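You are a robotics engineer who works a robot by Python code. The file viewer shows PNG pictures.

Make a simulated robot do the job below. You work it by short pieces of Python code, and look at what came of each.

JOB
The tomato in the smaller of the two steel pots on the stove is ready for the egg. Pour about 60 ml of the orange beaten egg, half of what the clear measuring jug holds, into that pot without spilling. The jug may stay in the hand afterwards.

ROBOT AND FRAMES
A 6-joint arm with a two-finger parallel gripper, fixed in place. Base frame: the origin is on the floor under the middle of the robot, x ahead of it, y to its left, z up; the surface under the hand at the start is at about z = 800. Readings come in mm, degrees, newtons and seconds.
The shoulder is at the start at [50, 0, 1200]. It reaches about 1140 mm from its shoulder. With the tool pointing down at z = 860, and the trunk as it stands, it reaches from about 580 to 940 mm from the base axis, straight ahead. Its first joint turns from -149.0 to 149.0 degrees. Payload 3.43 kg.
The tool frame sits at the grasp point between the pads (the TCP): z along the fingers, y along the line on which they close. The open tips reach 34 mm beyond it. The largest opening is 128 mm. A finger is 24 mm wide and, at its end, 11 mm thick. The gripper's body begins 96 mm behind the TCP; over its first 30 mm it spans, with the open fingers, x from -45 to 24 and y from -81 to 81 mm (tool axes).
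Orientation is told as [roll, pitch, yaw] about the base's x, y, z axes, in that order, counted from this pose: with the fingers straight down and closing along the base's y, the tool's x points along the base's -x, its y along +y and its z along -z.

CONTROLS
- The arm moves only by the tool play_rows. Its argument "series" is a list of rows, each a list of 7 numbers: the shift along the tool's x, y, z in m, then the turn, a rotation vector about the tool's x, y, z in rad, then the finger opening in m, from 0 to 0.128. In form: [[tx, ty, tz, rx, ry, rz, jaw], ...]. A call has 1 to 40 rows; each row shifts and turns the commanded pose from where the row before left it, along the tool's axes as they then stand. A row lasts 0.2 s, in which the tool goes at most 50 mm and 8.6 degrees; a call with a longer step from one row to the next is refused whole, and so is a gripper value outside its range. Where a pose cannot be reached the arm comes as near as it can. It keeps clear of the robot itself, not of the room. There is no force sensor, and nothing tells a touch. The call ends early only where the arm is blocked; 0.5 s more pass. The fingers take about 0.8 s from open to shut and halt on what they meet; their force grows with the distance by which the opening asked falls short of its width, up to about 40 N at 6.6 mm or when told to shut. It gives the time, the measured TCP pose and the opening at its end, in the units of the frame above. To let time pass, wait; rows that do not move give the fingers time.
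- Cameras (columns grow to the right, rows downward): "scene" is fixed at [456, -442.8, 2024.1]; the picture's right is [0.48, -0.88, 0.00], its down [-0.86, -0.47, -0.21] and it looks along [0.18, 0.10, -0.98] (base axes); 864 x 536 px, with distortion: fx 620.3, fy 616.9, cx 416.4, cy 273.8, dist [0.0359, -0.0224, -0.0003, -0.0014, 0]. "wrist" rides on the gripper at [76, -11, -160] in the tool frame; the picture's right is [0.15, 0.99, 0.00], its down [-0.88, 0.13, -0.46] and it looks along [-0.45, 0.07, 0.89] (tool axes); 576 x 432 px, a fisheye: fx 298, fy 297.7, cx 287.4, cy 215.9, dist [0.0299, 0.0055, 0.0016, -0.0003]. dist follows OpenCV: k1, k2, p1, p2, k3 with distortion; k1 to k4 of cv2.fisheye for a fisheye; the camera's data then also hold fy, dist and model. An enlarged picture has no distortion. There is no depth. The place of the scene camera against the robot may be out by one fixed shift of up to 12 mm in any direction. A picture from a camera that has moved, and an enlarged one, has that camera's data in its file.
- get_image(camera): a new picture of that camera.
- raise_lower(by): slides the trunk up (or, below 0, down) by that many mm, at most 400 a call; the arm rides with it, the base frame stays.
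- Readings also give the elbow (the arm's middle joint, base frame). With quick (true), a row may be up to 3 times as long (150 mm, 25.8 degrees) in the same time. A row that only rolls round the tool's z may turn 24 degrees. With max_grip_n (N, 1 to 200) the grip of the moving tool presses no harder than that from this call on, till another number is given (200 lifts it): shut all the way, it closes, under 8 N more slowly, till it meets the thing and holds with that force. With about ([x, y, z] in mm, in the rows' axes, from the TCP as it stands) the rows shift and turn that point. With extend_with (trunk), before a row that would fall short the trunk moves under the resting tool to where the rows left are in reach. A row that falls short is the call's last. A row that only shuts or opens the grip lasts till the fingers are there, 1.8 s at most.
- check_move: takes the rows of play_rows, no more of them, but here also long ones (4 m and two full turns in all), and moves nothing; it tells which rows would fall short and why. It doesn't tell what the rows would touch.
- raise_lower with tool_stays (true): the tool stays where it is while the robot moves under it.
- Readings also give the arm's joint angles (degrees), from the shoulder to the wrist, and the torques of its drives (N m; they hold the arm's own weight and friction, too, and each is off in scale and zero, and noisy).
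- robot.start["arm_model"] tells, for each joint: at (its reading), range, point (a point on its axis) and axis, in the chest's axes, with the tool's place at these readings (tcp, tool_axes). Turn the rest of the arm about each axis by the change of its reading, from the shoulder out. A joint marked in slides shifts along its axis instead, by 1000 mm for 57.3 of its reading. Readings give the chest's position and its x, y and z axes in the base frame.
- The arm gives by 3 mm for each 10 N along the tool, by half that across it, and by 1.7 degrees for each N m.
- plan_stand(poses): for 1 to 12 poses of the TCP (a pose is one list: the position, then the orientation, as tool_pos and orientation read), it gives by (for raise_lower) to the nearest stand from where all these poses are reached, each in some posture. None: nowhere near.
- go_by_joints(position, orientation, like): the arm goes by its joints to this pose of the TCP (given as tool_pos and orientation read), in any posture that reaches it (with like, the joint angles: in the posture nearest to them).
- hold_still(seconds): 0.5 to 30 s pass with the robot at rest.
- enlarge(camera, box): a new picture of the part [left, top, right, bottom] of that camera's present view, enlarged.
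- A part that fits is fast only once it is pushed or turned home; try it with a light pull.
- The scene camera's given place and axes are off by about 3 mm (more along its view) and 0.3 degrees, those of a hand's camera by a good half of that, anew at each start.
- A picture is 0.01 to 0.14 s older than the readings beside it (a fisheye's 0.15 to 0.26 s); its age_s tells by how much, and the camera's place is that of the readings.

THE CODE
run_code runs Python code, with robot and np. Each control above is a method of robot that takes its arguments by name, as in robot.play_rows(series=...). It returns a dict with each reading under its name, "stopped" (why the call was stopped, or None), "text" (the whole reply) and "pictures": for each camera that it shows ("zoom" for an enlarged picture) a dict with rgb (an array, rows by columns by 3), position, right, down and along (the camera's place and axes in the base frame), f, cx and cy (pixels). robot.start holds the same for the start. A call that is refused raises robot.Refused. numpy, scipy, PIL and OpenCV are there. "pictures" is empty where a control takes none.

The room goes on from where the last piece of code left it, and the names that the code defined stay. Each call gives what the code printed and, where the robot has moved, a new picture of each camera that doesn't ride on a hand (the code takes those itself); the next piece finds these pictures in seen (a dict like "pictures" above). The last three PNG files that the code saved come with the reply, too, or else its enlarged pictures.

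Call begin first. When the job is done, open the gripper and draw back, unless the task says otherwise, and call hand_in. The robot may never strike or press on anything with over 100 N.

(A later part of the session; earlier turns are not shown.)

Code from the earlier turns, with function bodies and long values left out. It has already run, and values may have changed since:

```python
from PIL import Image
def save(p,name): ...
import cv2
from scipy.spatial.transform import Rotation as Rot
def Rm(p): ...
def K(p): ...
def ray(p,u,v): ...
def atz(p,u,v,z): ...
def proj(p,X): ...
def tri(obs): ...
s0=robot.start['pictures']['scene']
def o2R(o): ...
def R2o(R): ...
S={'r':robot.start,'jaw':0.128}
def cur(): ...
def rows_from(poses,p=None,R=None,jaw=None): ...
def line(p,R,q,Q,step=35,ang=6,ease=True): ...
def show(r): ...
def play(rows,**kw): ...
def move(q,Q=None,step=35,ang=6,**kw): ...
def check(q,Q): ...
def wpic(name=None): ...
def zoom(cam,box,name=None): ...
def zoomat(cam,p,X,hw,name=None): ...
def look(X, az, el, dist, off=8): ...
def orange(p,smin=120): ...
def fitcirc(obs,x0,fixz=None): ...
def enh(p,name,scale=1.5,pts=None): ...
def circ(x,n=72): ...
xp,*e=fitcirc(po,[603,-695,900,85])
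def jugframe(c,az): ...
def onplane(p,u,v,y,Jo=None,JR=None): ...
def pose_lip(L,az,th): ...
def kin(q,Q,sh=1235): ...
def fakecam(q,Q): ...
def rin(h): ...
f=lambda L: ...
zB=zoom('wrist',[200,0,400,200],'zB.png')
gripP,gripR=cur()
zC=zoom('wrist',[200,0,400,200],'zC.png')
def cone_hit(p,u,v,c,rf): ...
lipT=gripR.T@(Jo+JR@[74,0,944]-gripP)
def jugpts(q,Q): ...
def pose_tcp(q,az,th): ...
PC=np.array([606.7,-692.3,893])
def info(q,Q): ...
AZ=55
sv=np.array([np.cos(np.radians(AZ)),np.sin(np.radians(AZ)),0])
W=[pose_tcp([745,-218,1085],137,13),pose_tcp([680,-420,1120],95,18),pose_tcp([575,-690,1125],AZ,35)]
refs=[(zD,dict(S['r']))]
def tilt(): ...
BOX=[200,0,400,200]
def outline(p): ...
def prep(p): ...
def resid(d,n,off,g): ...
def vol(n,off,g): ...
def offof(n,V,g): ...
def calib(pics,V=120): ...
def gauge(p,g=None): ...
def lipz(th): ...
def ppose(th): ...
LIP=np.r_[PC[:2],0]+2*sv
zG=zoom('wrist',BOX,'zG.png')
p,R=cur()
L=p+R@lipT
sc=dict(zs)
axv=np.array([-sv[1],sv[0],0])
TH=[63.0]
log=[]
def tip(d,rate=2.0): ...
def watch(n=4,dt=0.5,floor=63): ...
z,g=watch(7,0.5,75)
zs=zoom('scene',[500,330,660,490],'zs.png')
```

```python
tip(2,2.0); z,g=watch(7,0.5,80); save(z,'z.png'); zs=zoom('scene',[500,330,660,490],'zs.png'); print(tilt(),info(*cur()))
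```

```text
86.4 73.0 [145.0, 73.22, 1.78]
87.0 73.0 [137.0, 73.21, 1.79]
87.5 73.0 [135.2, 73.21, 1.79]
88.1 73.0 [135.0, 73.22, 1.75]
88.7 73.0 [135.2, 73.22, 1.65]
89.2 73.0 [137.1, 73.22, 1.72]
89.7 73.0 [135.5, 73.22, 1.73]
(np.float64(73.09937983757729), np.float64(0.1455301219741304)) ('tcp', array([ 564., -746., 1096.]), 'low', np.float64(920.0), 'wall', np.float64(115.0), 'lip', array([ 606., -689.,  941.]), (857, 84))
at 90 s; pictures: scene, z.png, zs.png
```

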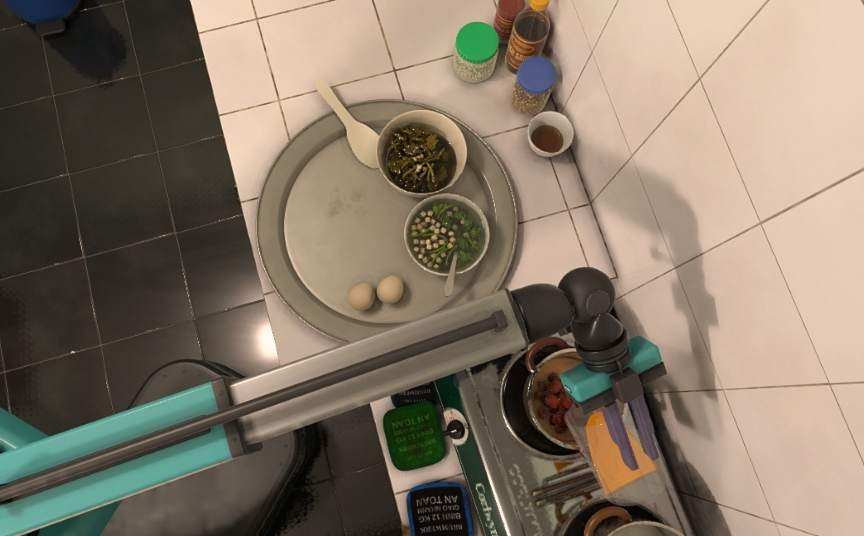

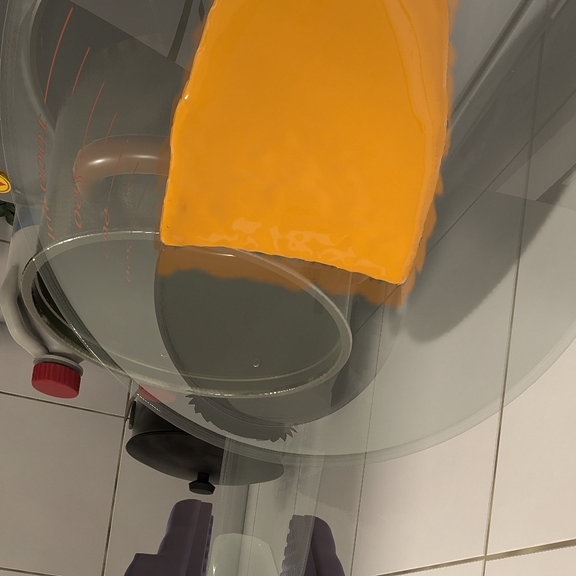

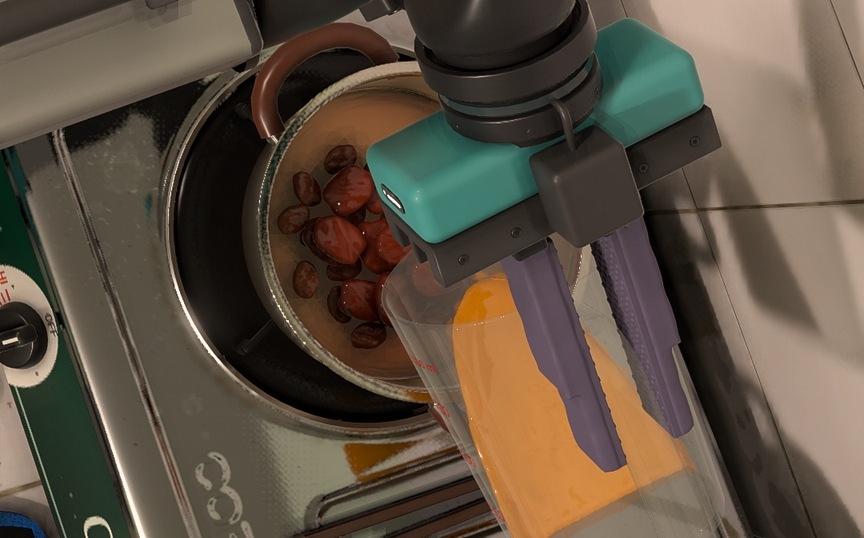

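```python
tip(2,2.0); z,g=watch(7,0.5,85); save(z,'z.png'); zs=zoom('scene',[500,330,660,490],'zs.png'); print(tilt(),info(*cur()))
```

```text
91.0 75.0 [150.4, 75.21, 2.17]
91.6 75.0 [146.9, 75.19, 1.87]
92.2 75.0 [140.6, 75.19, 1.62]
92.7 75.0 [142.0, 75.19, 1.65]
93.3 75.0 [143.5, 75.19, 1.82]
93.8 75.0 [142.6, 75.19, 1.89]
94.3 75.0 [140.6, 75.19, 1.64]
(np.float64(75.09931870561584), np.float64(0.14343057904295936)) ('tcp', array([ 567., -742., 1095.]), 'low', np.float64(922.0), 'wall', np.float64(115.0), 'lip', array([ 606., -689.,  937.]), (856, 84))
at 94 s; pictures: scene, z.png, zs.png
```

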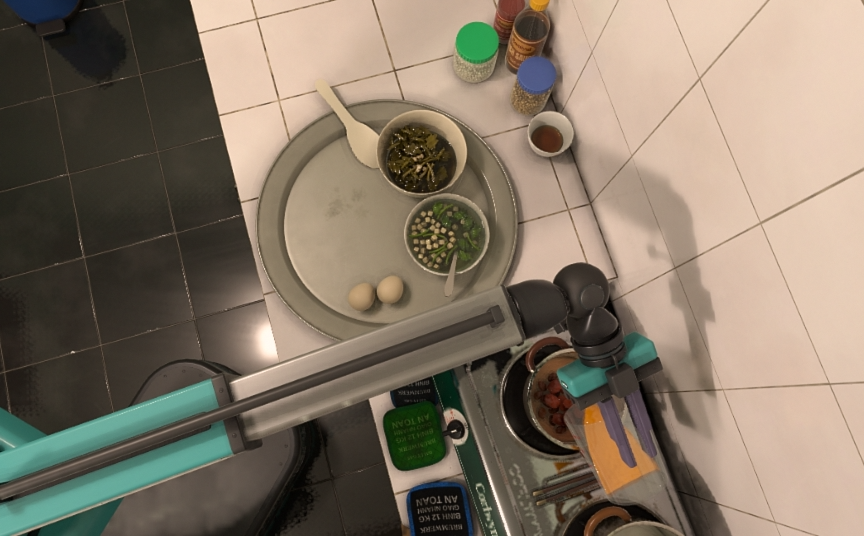

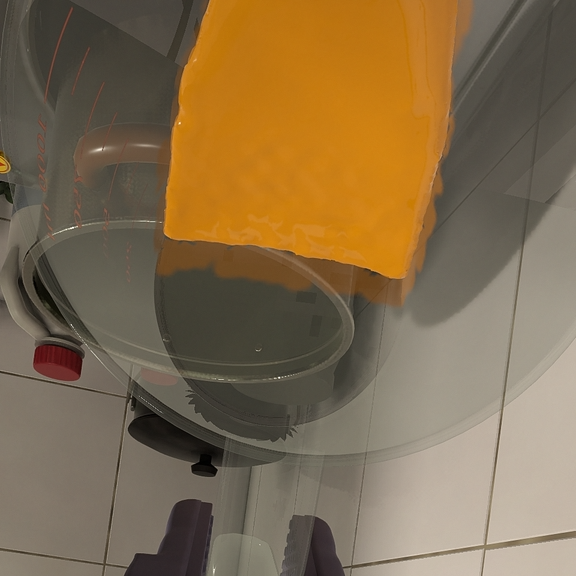

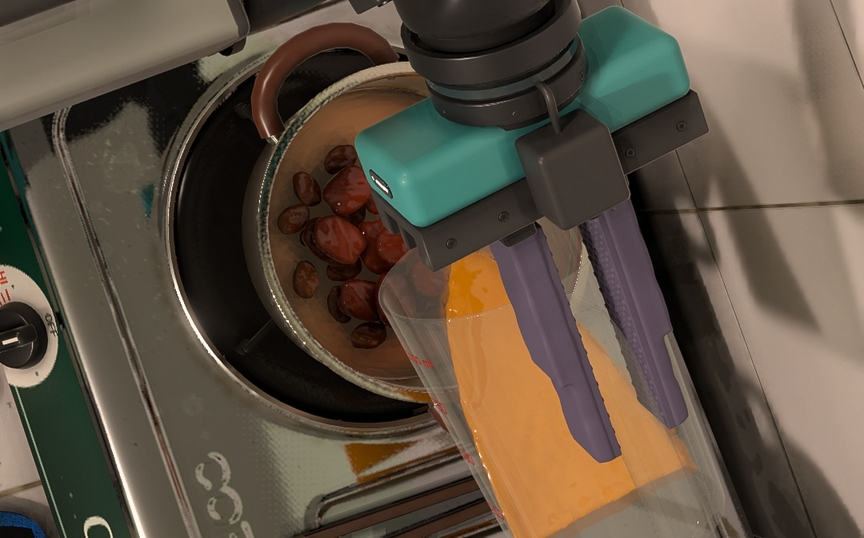

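```python
z75=z
tip(1.5,2.0); z,g=watch(9,0.5,95); save(z,'z.png'); zs=zoom('scene',[500,330,660,490],'zs.png'); print(tilt(),info(*cur()))
```

```text
95.4 76.5 [150.8, 76.63, 2.25]
96.0 76.5 [145.3, 76.61, 1.84]
96.5 76.5 [140.7, 76.62, 1.6]
97.1 76.5 [139.1, 76.62, 1.53]
97.7 76.5 [135.6, 76.62, 1.51]
98.2 76.5 [136.7, 76.62, 1.59]
98.7 76.5 [134.9, 76.62, 1.49]
99.2 76.5 [139.1, 76.62, 1.49]
99.7 76.5 [139.3, 76.62, 1.46]
(np.float64(76.50015361358929), np.float64(0.007997636071914161)) ('tcp', array([ 569., -739., 1094.]), 'low', np.float64(923.0), 'wall', np.float64(115.0), 'lip', array([ 606., -690.,  935.]), (855, 84))
at 100 s; pictures: scene, z.png, zs.png
```

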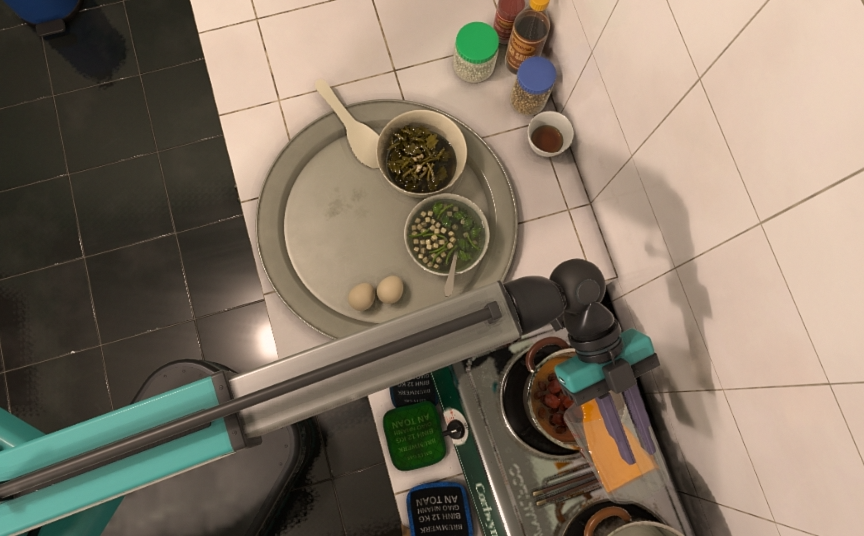

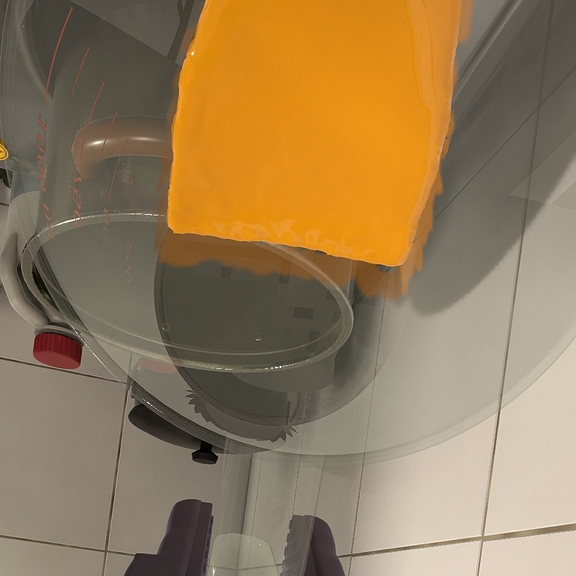

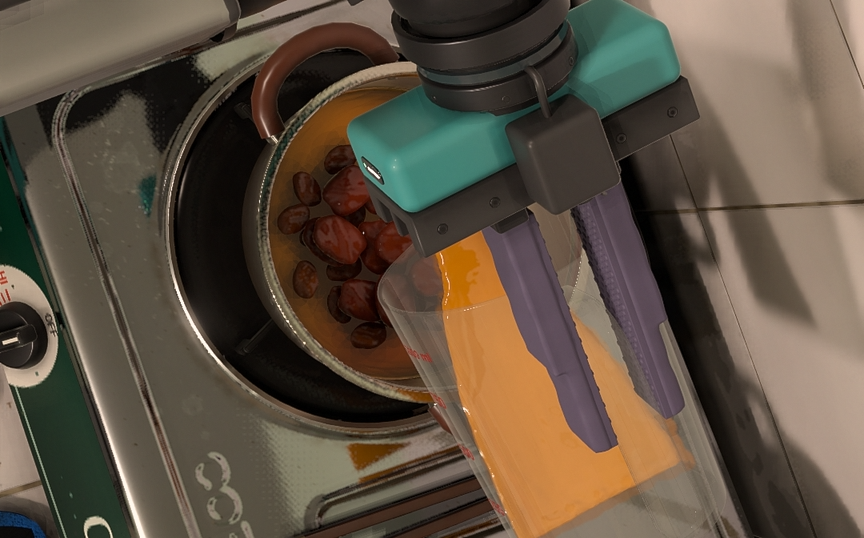

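```python
tip(2,2.0); z,g=watch(8,0.5,90); save(z,'z.png'); zs=zoom('scene',[500,330,660,490],'zs.png'); print(tilt())
tip(-8.5,6.0); tip(-14,6.0); print(tilt(),info(*cur()))
z,g=watch(6,1.0,0); save(z,'zb.png')
```

```text
101.0 78.5 [139.7, 78.58, 1.38]
101.6 78.5 [99.7, 78.56, 1.37]
102.2 78.5 [94.8, 78.57, 1.55]
102.7 78.5 [96.3, 78.57, 1.12]
103.3 78.5 [126.0, 78.57, 1.14]
103.8 78.5 [125.7, 78.57, 1.19]
104.4 78.5 [126.0, 78.57, 1.18]
105.0 78.5 [123.1, 78.57, 0.91]
(np.float64(78.49957107963286), np.float64(0.09799246848461564))
(np.float64(56.3003700647867), np.float64(-0.28068758215130485)) ('tcp', array([ 541., -781., 1108.]), 'low', np.float64(918.0), 'wall', np.float64(112.0), 'lip', array([ 608., -689.,  979.]), (873, 84))
110.3 56.0 [91.1, 56.34, 0.8]
111.3 56.0 [97.0, 56.37, 0.45]
112.4 56.0 [99.3, 56.37, 0.48]
113.5 56.0 [107.7, 56.37, 0.14]
114.5 56.0 [107.1, 56.37, 0.12]
115.6 56.0 [107.7, 56.37, 0.15]
at 116 s; pictures: scene, z.png, zs.png, zb.png
```

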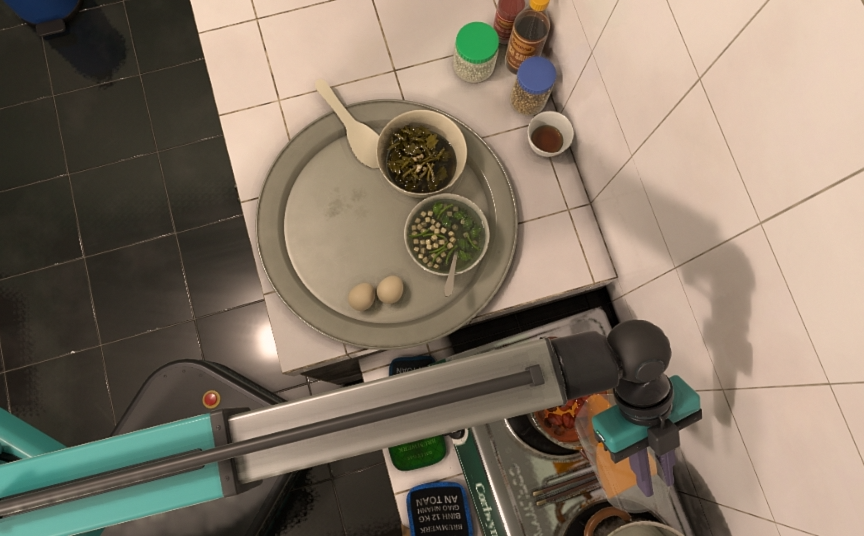

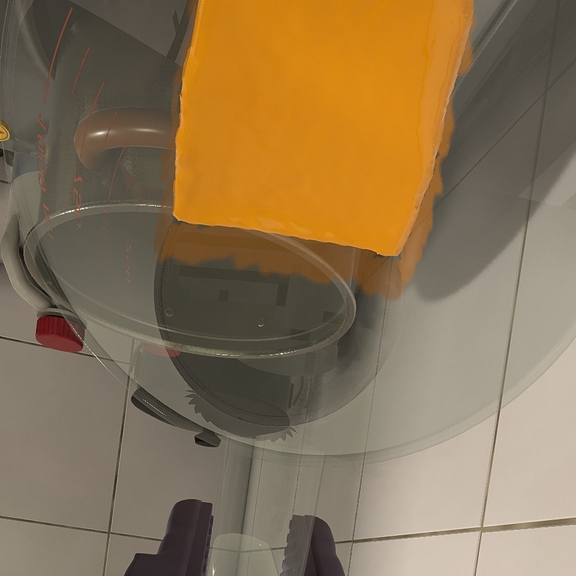

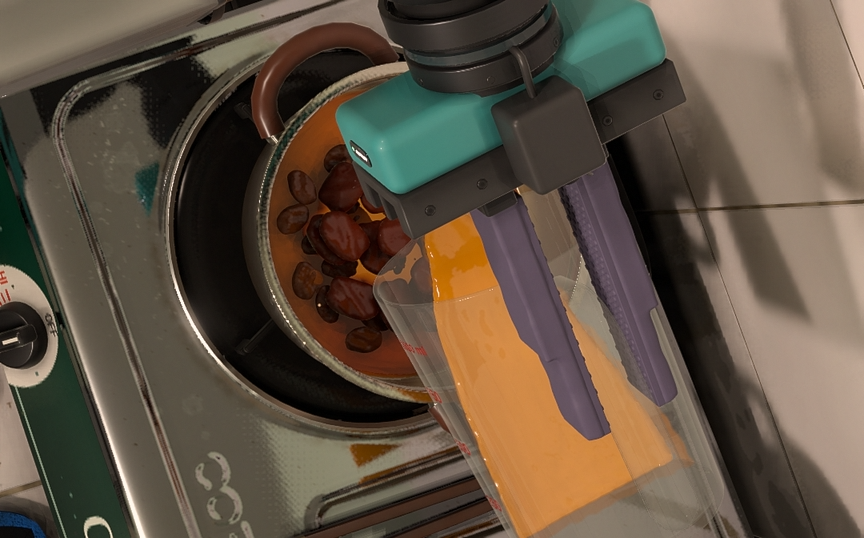

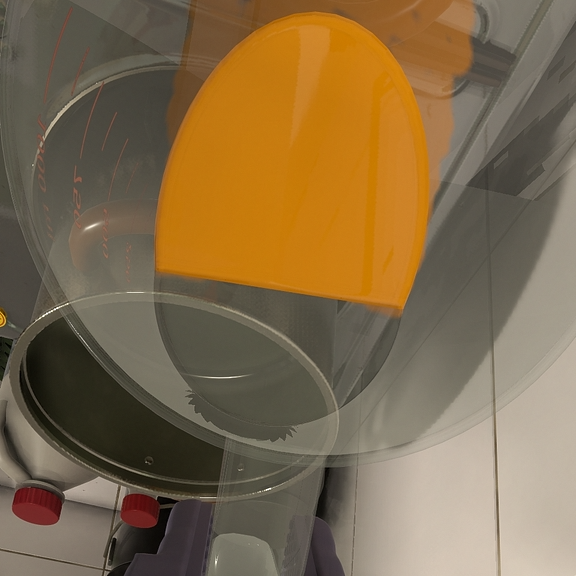

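```python
def floorrow(p):
    h=cv2.cvtColor(p['rgb'],cv2.COLOR_RGB2HSV).astype(float); sc=cv2.GaussianBlur(h[...,1]*h[...,2]/255,(0,0),1.5)
    thr=0.8*np.median(sc[100:160,260:340]); rows=[]
    for u in range(230,360,5):
        col=sc[120:340,u]; rows.append(120+np.argmax(col<thr))
    w=[(sc[v]>thr).sum() for v in (30,100)]
    return round(float(np.mean(rows)),1),[int(x) for x in w]
def watch2(n,dt=0.5):
    for i in range(n):
        z=zoom('wrist',BOX); g=gauge(z); print(S['r']['clock'],TH[0],[float(x) for x in g],floorrow(z))
        if i<n-1: S['r']=robot.hold_still(seconds=dt)
    return z
print('75',floorrow(z75),'78.5',floorrow({'rgb':np.array(Image.open('z.png'))}))
def lipz(th): return np.interp(th,[45,55,62,68,74,80,90],[1005,982,965,950,938,930,927])
tip(19,5.0); tip(6,2.5); z=watch2(8); save(z,'z.png'); zs=zoom('scene',[500,330,660,490],'zs.png'); print(tilt(),info(*cur()))
tip(-11,6.0); tip(-14,6.0); print(tilt())
S['r']=robot.hold_still(seconds=3); z=watch2(4,1.0); save(z,'zb.png')
```

```text
75 (252.1, [230, 260]) 78.5 (235.5, [267, 261])
125.1 81.0 [151.9, 81.01, 2.43] (234.2, [268, 265])
125.6 81.0 [129.4, 80.99, 1.68] (227.7, [269, 264])
126.2 81.0 [125.0, 80.99, 1.62] (226.7, [268, 263])
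126.8 81.0 [64.2, 80.99, 6.12] (223.2, [267, 260])
127.4 81.0 [77.1, 80.99, 5.55] (223.3, [265, 260])
127.9 81.0 [83.4, 80.99, 1.47] (223.0, [263, 254])
128.5 81.0 [83.9, 80.99, 0.76] (222.8, [262, 247])
129.1 81.0 [108.9, 80.99, 1.63] (222.8, [258, 245])
(np.float64(80.89426267775245), np.float64(0.3620931407765947)) ('tcp', array([ 576., -727., 1095.]), 'low', np.float64(930.0), 'wall', np.float64(116.0), 'lip', array([ 606., -688.,  931.]), (854, 85))
(np.float64(56.09961595013023), np.float64(0.15601743354239803))
137.7 56.0 [83.6, 56.28, 0.68] (276.2, [54, 190])
138.8 56.0 [81.6, 56.28, 0.37] (275.8, [31, 185])
139.8 56.0 [87.1, 56.28, 0.43] (279.9, [59, 203])
140.9 56.0 [90.2, 56.28, 0.22] (281.0, [43, 200])
at 141 s; pictures: scene, z.png, zs.png, zb.png
```

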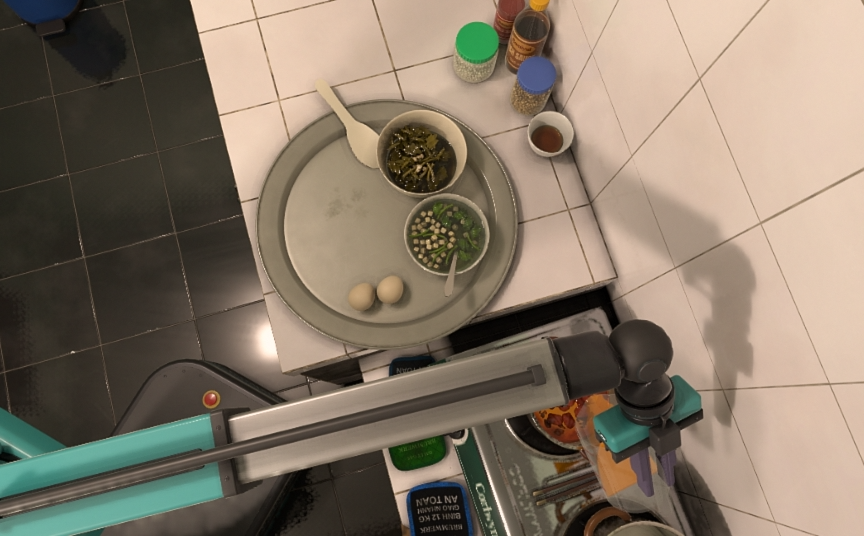

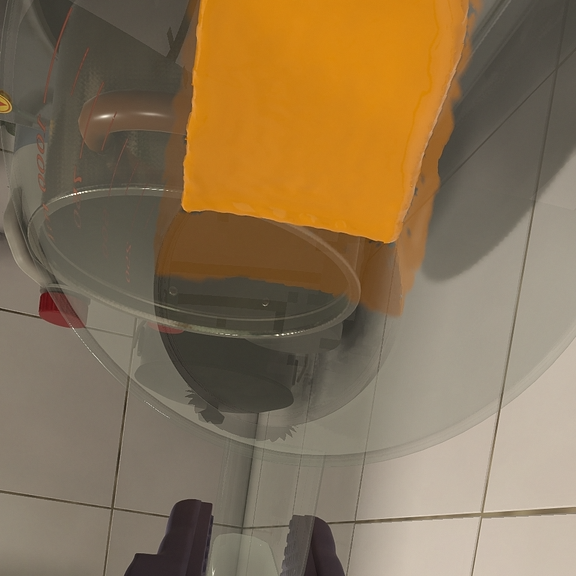

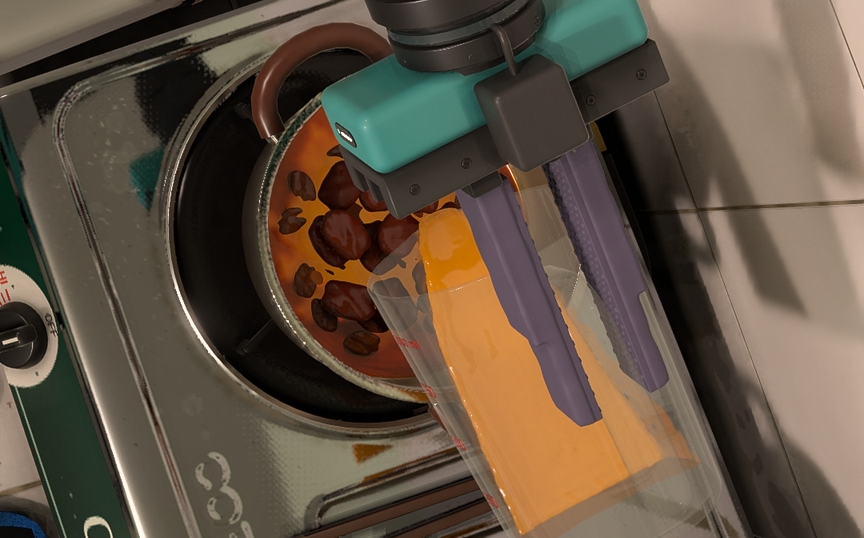

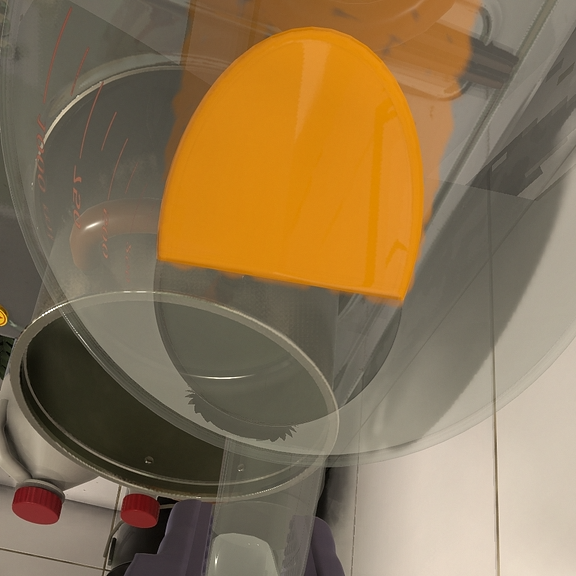

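```python
def outline(p):
    h=cv2.cvtColor(p['rgb'],cv2.COLOR_RGB2HSV).astype(float); sc=h[...,1]*h[...,2]/255
    sc=cv2.GaussianBlur(sc,(0,0),0.8); thr=0.74*np.median(sc[170:210,260:330])
    m=((h[...,0]>10)&(h[...,0]<24)&(sc>thr)).astype(np.uint8)
    m=cv2.morphologyEx(m,cv2.MORPH_OPEN,np.ones((3,3))); m=cv2.morphologyEx(m,cv2.MORPH_CLOSE,np.ones((7,7)))
    c=max(cv2.findContours(m,cv2.RETR_EXTERNAL,cv2.CHAIN_APPROX_NONE)[0],key=cv2.contourArea)[:,0].astype(float)
    return c[(c[:,1]>6)&(c[:,0]>4)&(c[:,0]<570)&(c[:,1]<570)][::4]
GEO=calib([zB,zC,zG]+[r[0] for r in refs]); print([float(gauge(p)[0]) for p in [zB,zC,zG]+[r[0] for r in refs]])
S['r']=robot.hold_still(seconds=2); z=watch2(2,1.0)
tip(19,5.0); tip(9,2.5); z=watch2(8); save(z,'z.png'); zs=zoom('scene',[500,330,660,490],'zs.png'); print(tilt(),info(*cur()))
tip(-14,6.0); tip(-14,6.0); print(tilt())
S['r']=robot.hold_still(seconds=6); z=watch2(4,1.0); save(z,'zb.png')
```

```text
geom [ -2.33   0.26 812.79  47.84   0.06] 6.429803754904024 0.2930618304702822
[123.2, 122.8, 120.1, 120.8, 117.1, 119.7, 120.2]
143.2 56.0 [88.5, 56.28, 0.16] (281.2, [41, 201])
144.2 56.0 [88.5, 56.28, 0.18] (281.2, [41, 201])
152.3 84.0 [126.0, 83.97, 2.95] (217.8, [256, 251])
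152.8 84.0 [115.3, 83.97, 2.63] (214.2, [255, 246])
153.4 84.0 [105.6, 83.98, 1.81] (212.0, [256, 241])
154.0 84.0 [100.4, 83.98, 1.51] (210.5, [255, 238])
154.6 84.0 [91.0, 83.98, 1.25] (207.8, [254, 235])
155.2 84.0 [86.1, 83.98, 1.06] (205.0, [247, 233])
155.8 84.0 [81.2, 83.99, 1.57] (203.9, [242, 231])
156.4 84.0 [88.5, 83.99, 1.78] (206.7, [239, 231])
(np.float64(83.89966042527642), np.float64(0.06671202434652794)) ('tcp', array([ 583., -722., 1095.]), 'low', np.float64(928.0), 'wall', np.float64(114.0), 'lip', array([ 608., -689.,  929.]), (855, 86))
(np.float64(55.900324403295855), np.float64(-0.1369558956505298))
168.7 56.0 [62.7, 56.05, 0.22] (265.3, [0, 168])
169.8 56.0 [63.0, 56.05, 0.22] (265.5, [0, 168])
170.9 56.0 [63.0, 56.05, 0.24] (265.5, [0, 168])
172.0 56.0 [63.0, 56.05, 0.24] (265.4, [0, 168])
at 172 s; pictures: scene, z.png, zs.png, zb.png
```

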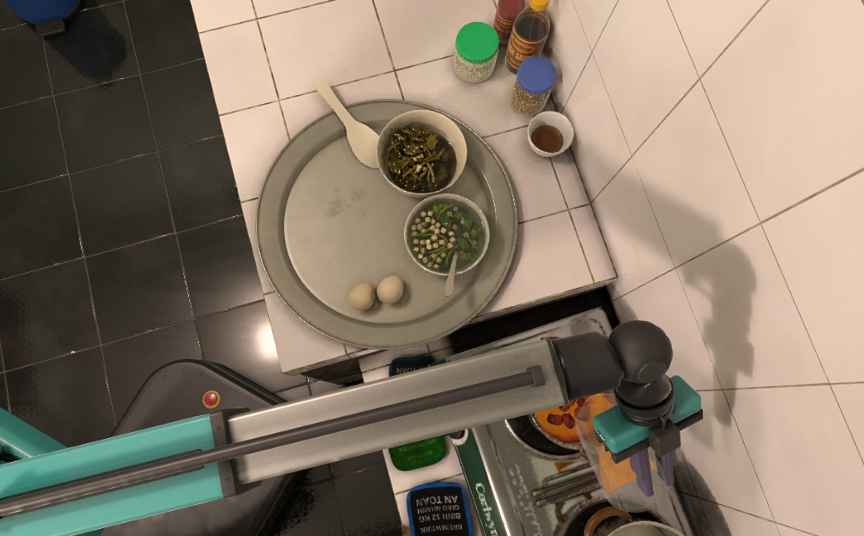

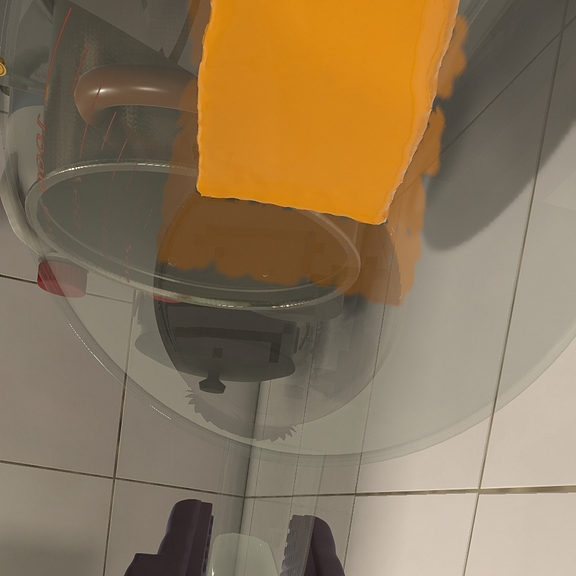

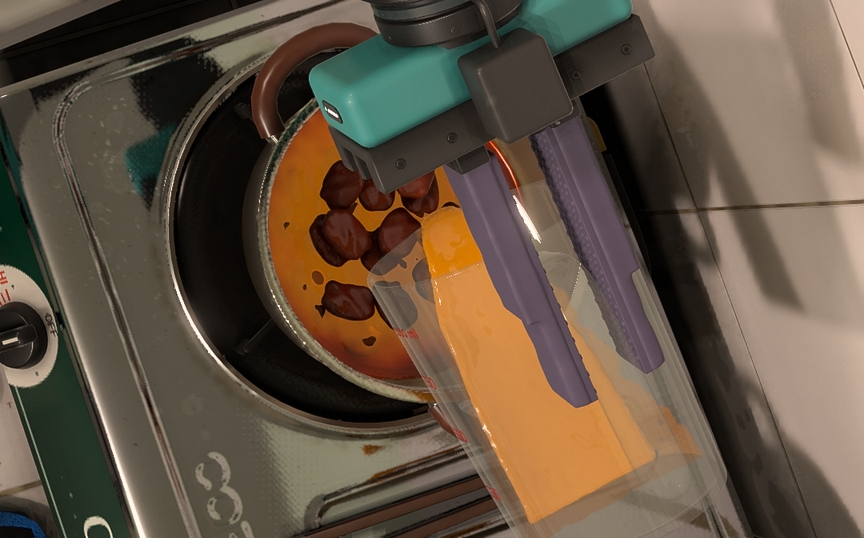

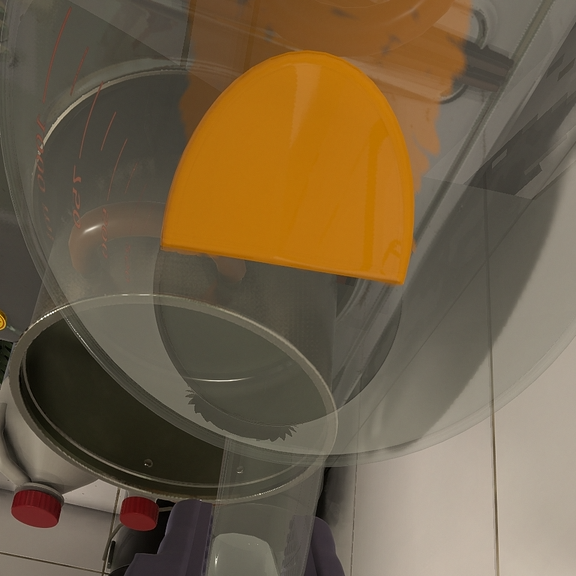

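```python
q,Q=pose_lip(LIP+[0,0,1008],AZ,45); print(info(q,Q)); check(q,Q)
q,Q=pose_lip(LIP+12*sv+[0,0,1012],AZ,44); move(q,Q,step=12,ang=3)
S['r']=robot.hold_still(seconds=3)
move(*W[2],step=20,ang=3); S['r']=robot.hold_still(seconds=2); z=watch2(1); save(z,'z35.png')
move(*W[1],step=25,ang=4); move(*W[0],step=25,ang=5); S['r']=robot.hold_still(seconds=2); z=watch2(1)
zs=zoom('scene',[440,290,700,520],'zs.png'); zs2=zoom('scene',[510,335,645,465],'zs2.png')
```

```text
('tcp', array([ 528., -801., 1111.]), 'low', np.float64(922.0), 'wall', np.float64(113.0), 'lip', array([ 608., -691., 1008.]), (893, 87))
every row is in reach
t 176.0 pos [534.9, -793.2, 1114.5] ori [-0.3, -31.2, -125.0] gap 21.7 J [51.0, 96.0, 0.0, 21.4, -30.0, -87.3, 73.2] stopped None
t 181.3 pos [575.8, -690.9, 1124.4] ori [-0.3, -22.0, -125.0] gap 21.7 J [46.7, 98.2, 0.0, 19.1, -21.6, -93.6, 76.1] stopped None
183.3 56.0 [62.9, 35.14, 0.19] (300.8, [0, 47])
t 187.5 pos [680.7, -417.7, 1121.2] ori [-0.6, -4.8, -85.2] gap 21.7 J [32.3, 100.2, 0.0, 13.7, -4.2, -97.8, 52.3] stopped None
t 190.5 pos [743.5, -220.8, 1081.5] ori [-0.2, -0.1, -43.1] gap 21.7 J [17.6, 97.6, 0.0, 12.3, -0.2, -97.6, 25.5] stopped None
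192.5 56.0 [63.8, 13.26, 0.62] (120.0, [0, 0])
at 193 s; pictures: scene, z35.png, zs.png, zs2.png
```

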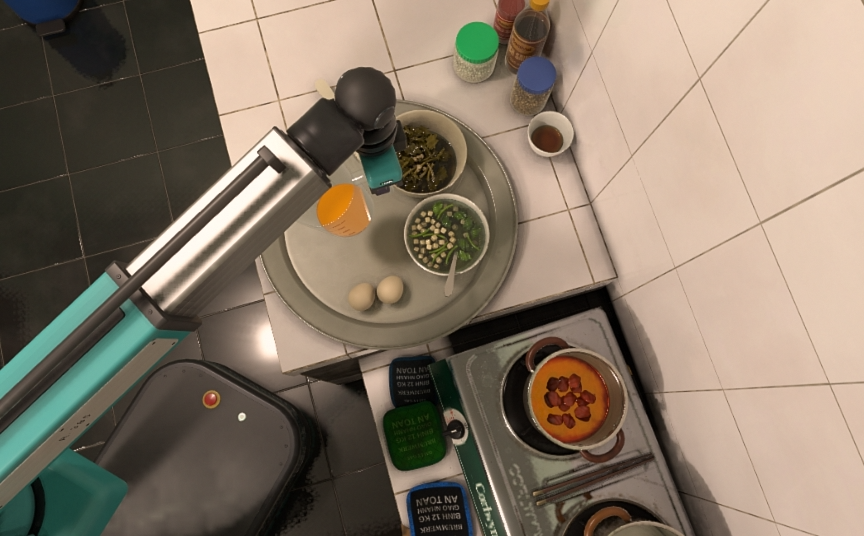

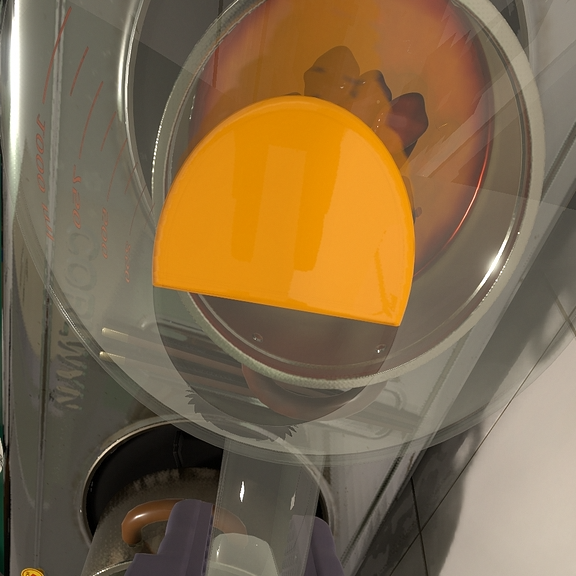

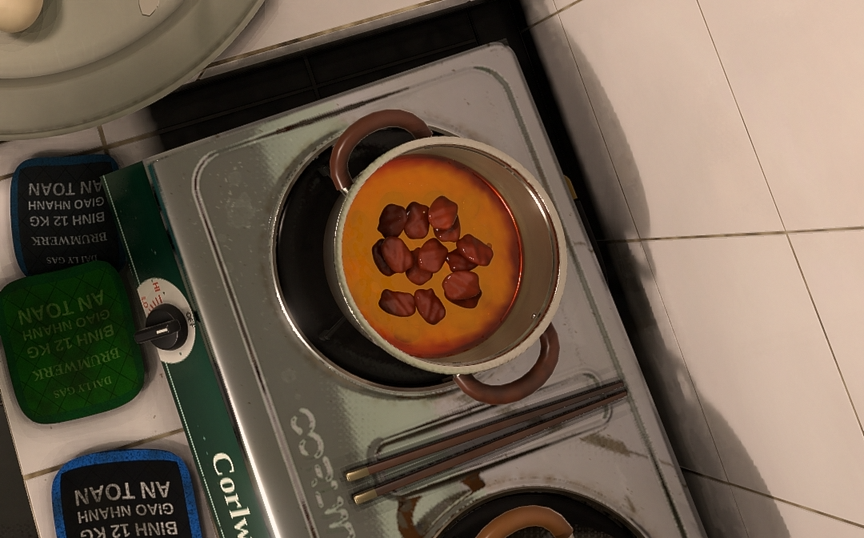

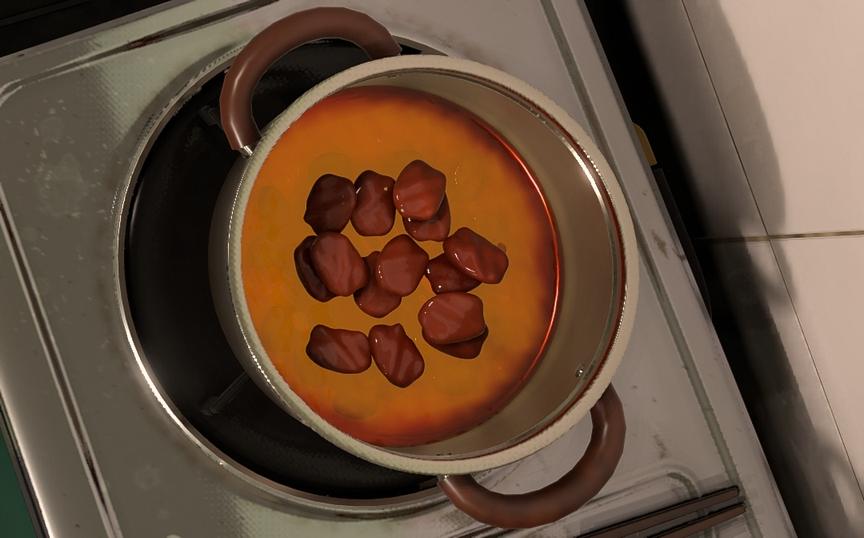

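```python
PL=gripP+[-24,15,0]
check(PL+[0,0,30],gripR)
move(PL+[0,0,30],gripR,step=18,ang=3); S['r']=robot.hold_still(seconds=0.8)
move(PL+[0,0,5],gripR,step=8); S['r']=robot.hold_still(seconds=0.6)
move(PL+[0,0,-1.5],gripR,step=2); S['r']=robot.hold_still(seconds=1.5); print(S['r']['text'])
z=watch2(1); save(z,'zput.png'); wpic('wput.png')
now=robot.get_image(camera='scene')['pictures']['scene']
cmp_=np.hstack([s0['rgb'][300:536,420:700],now['rgb'][300:536,420:700]]); Image.fromarray(cv2.resize(cmp_,None,fx=2,fy=2,interpolation=cv2.INTER_CUBIC)).save('cmp.png')
```

```text
every row is in reach
t 195.2 pos [743.1, -221.1, 954.2] ori [-0.4, 12.6, -43.0] gap 21.7 J [19.2, 87.3, 0.0, 14.8, 4.8, -99.0, 24.1] stopped None
t 197.6 pos [741.6, -221.0, 924.8] ori [-0.5, 13.4, -43.1] gap 21.7 J [19.3, 85.1, 0.0, 15.0, 4.9, -97.6, 23.9] stopped None
t 199.4 pos [743.5, -219.1, 920.0] ori [-0.5, 12.9, -43.2] gap 21.7 J [19.1, 84.8, 0.0, 15.0, 4.8, -96.9, 24.0] stopped None
clock: 200.9
tool_pos: [743.6, -219.2, 920.1]
orientation: [-0.5, 12.9, -43.2]
finger_gap: 21.7
joint angles: [19.2, 84.8, 0.0, 14.9, 4.8, -96.9, 24.0]
joint torques: [0.62, 30.34, 0.01, -4.15, 0.32, -0.41, -0.26]
elbow: [692.0, -225.0, 1168.8]
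trunk travel left (down, up): [-709.0, 1.0]
chest position: [0.4, 0.2, 1231.3]
chest axes: [[1.0, 0.0, 0.0], [0.0, 1.0, 0.0], [0.0, 0.0, 1.0]]
200.9 56.0 [66.5, 0.2, 0.65] (120.0, [453, 576])
at 201 s; pictures: scene, zput.png, wput.png, cmp.png
```

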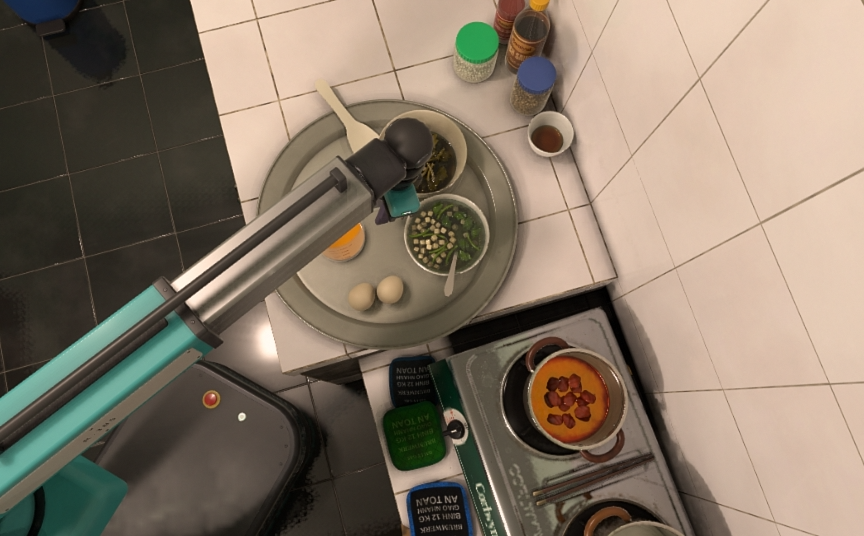

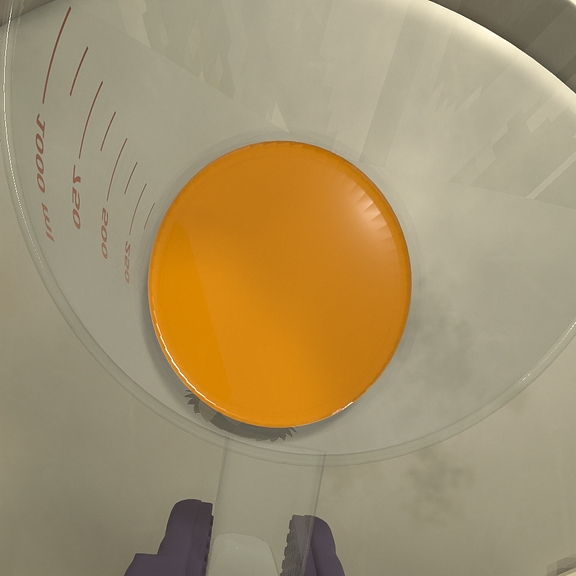

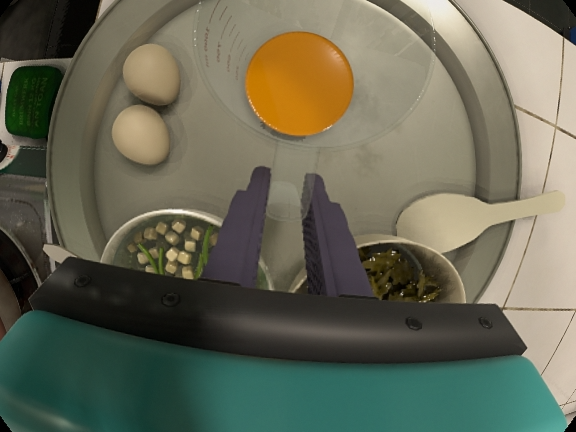

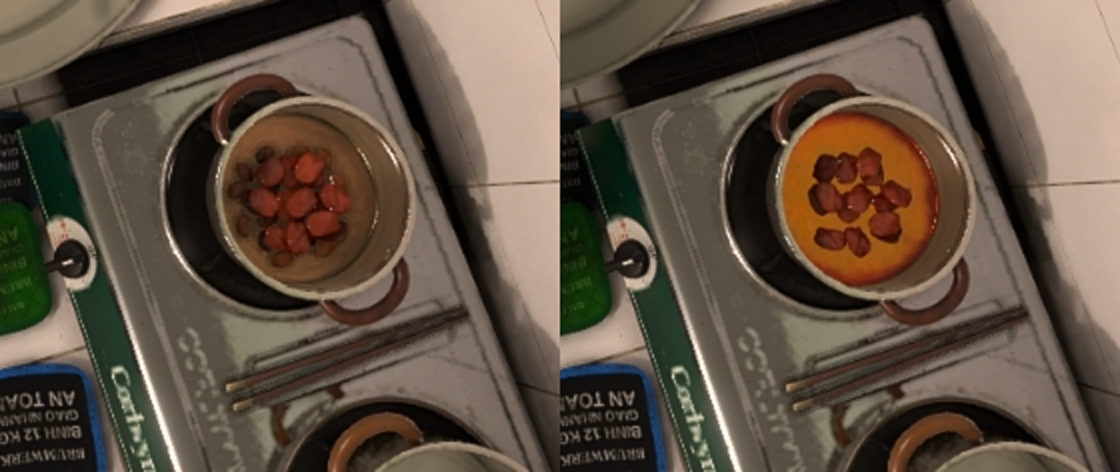

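```python
play([[0,0,0,0,0,0,0.028]]*2); S['jaw']=0.046; play([[0,0,0,0,0,0,0.046]]*3); S['r']=robot.hold_still(seconds=0.7)
p,R=cur()
move(p+[2,-2,80],o2R([0,6,-43]),step=12,ang=2)
move(p+[10,0,200],o2R([0,-3,-43]),step=25)
S['jaw']=0.128
move([780,40,1150],o2R([0,0,0])); S['r']=robot.hold_still(seconds=1.5)
zs=zoom('scene',[245,150,445,350],'zs.png')
```

```text
t 202.1 pos [742.0, -217.6, 919.4] ori [-0.4, 12.8, -43.2] gap 28.0 J [19.1, 84.7, 0.0, 14.9, 4.9, -96.7, 24.0] stopped None
t 203.3 pos [740.9, -219.3, 921.2] ori [-0.4, 12.8, -43.2] gap 45.9 J [19.1, 84.8, 0.0, 14.9, 4.9, -96.7, 24.0] stopped None
t 206.5 pos [745.2, -221.0, 999.6] ori [0.3, 6.1, -42.9] gap 45.9 J [18.6, 91.0, 0.0, 13.3, 2.8, -96.4, 24.5] stopped None
t 208.6 pos [749.1, -218.0, 1123.1] ori [-0.3, -3.1, -43.0] gap 45.9 J [16.8, 100.8, 0.0, 12.3, -1.7, -98.1, 26.0] stopped None
t 211.3 pos [781.1, 39.3, 1149.6] ori [-0.2, 0.1, -0.1] gap 128.0 J [-3.2, 102.6, 0.0, 13.2, -0.2, -102.7, 3.2] stopped None
at 213 s; pictures: scene, zs.png
```

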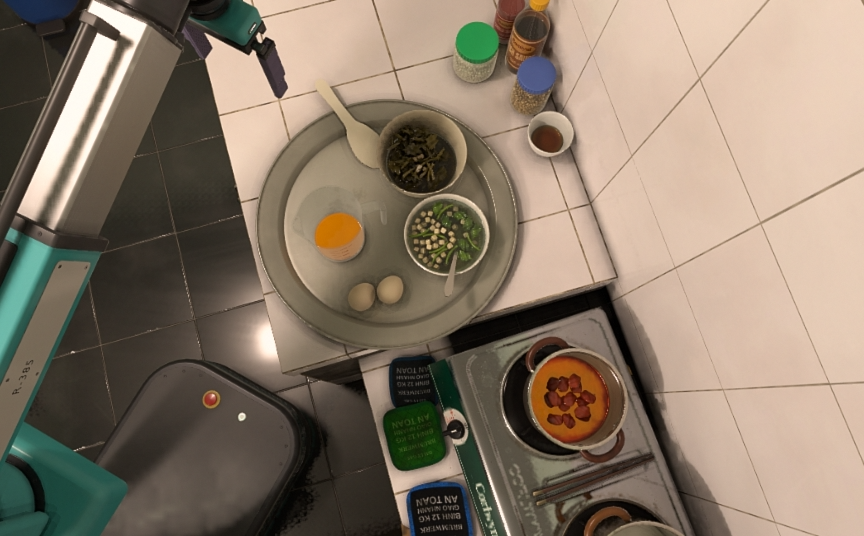

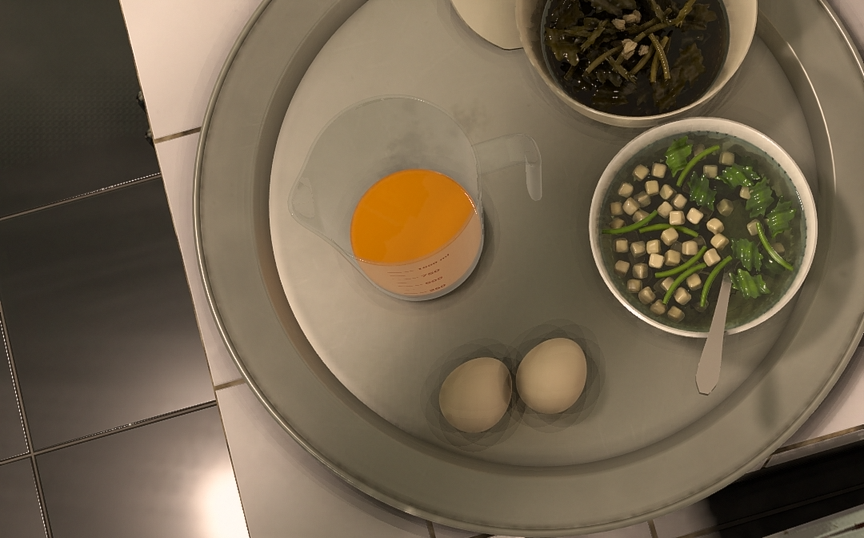

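Request:
hand_in()

```text
Handed in.
```

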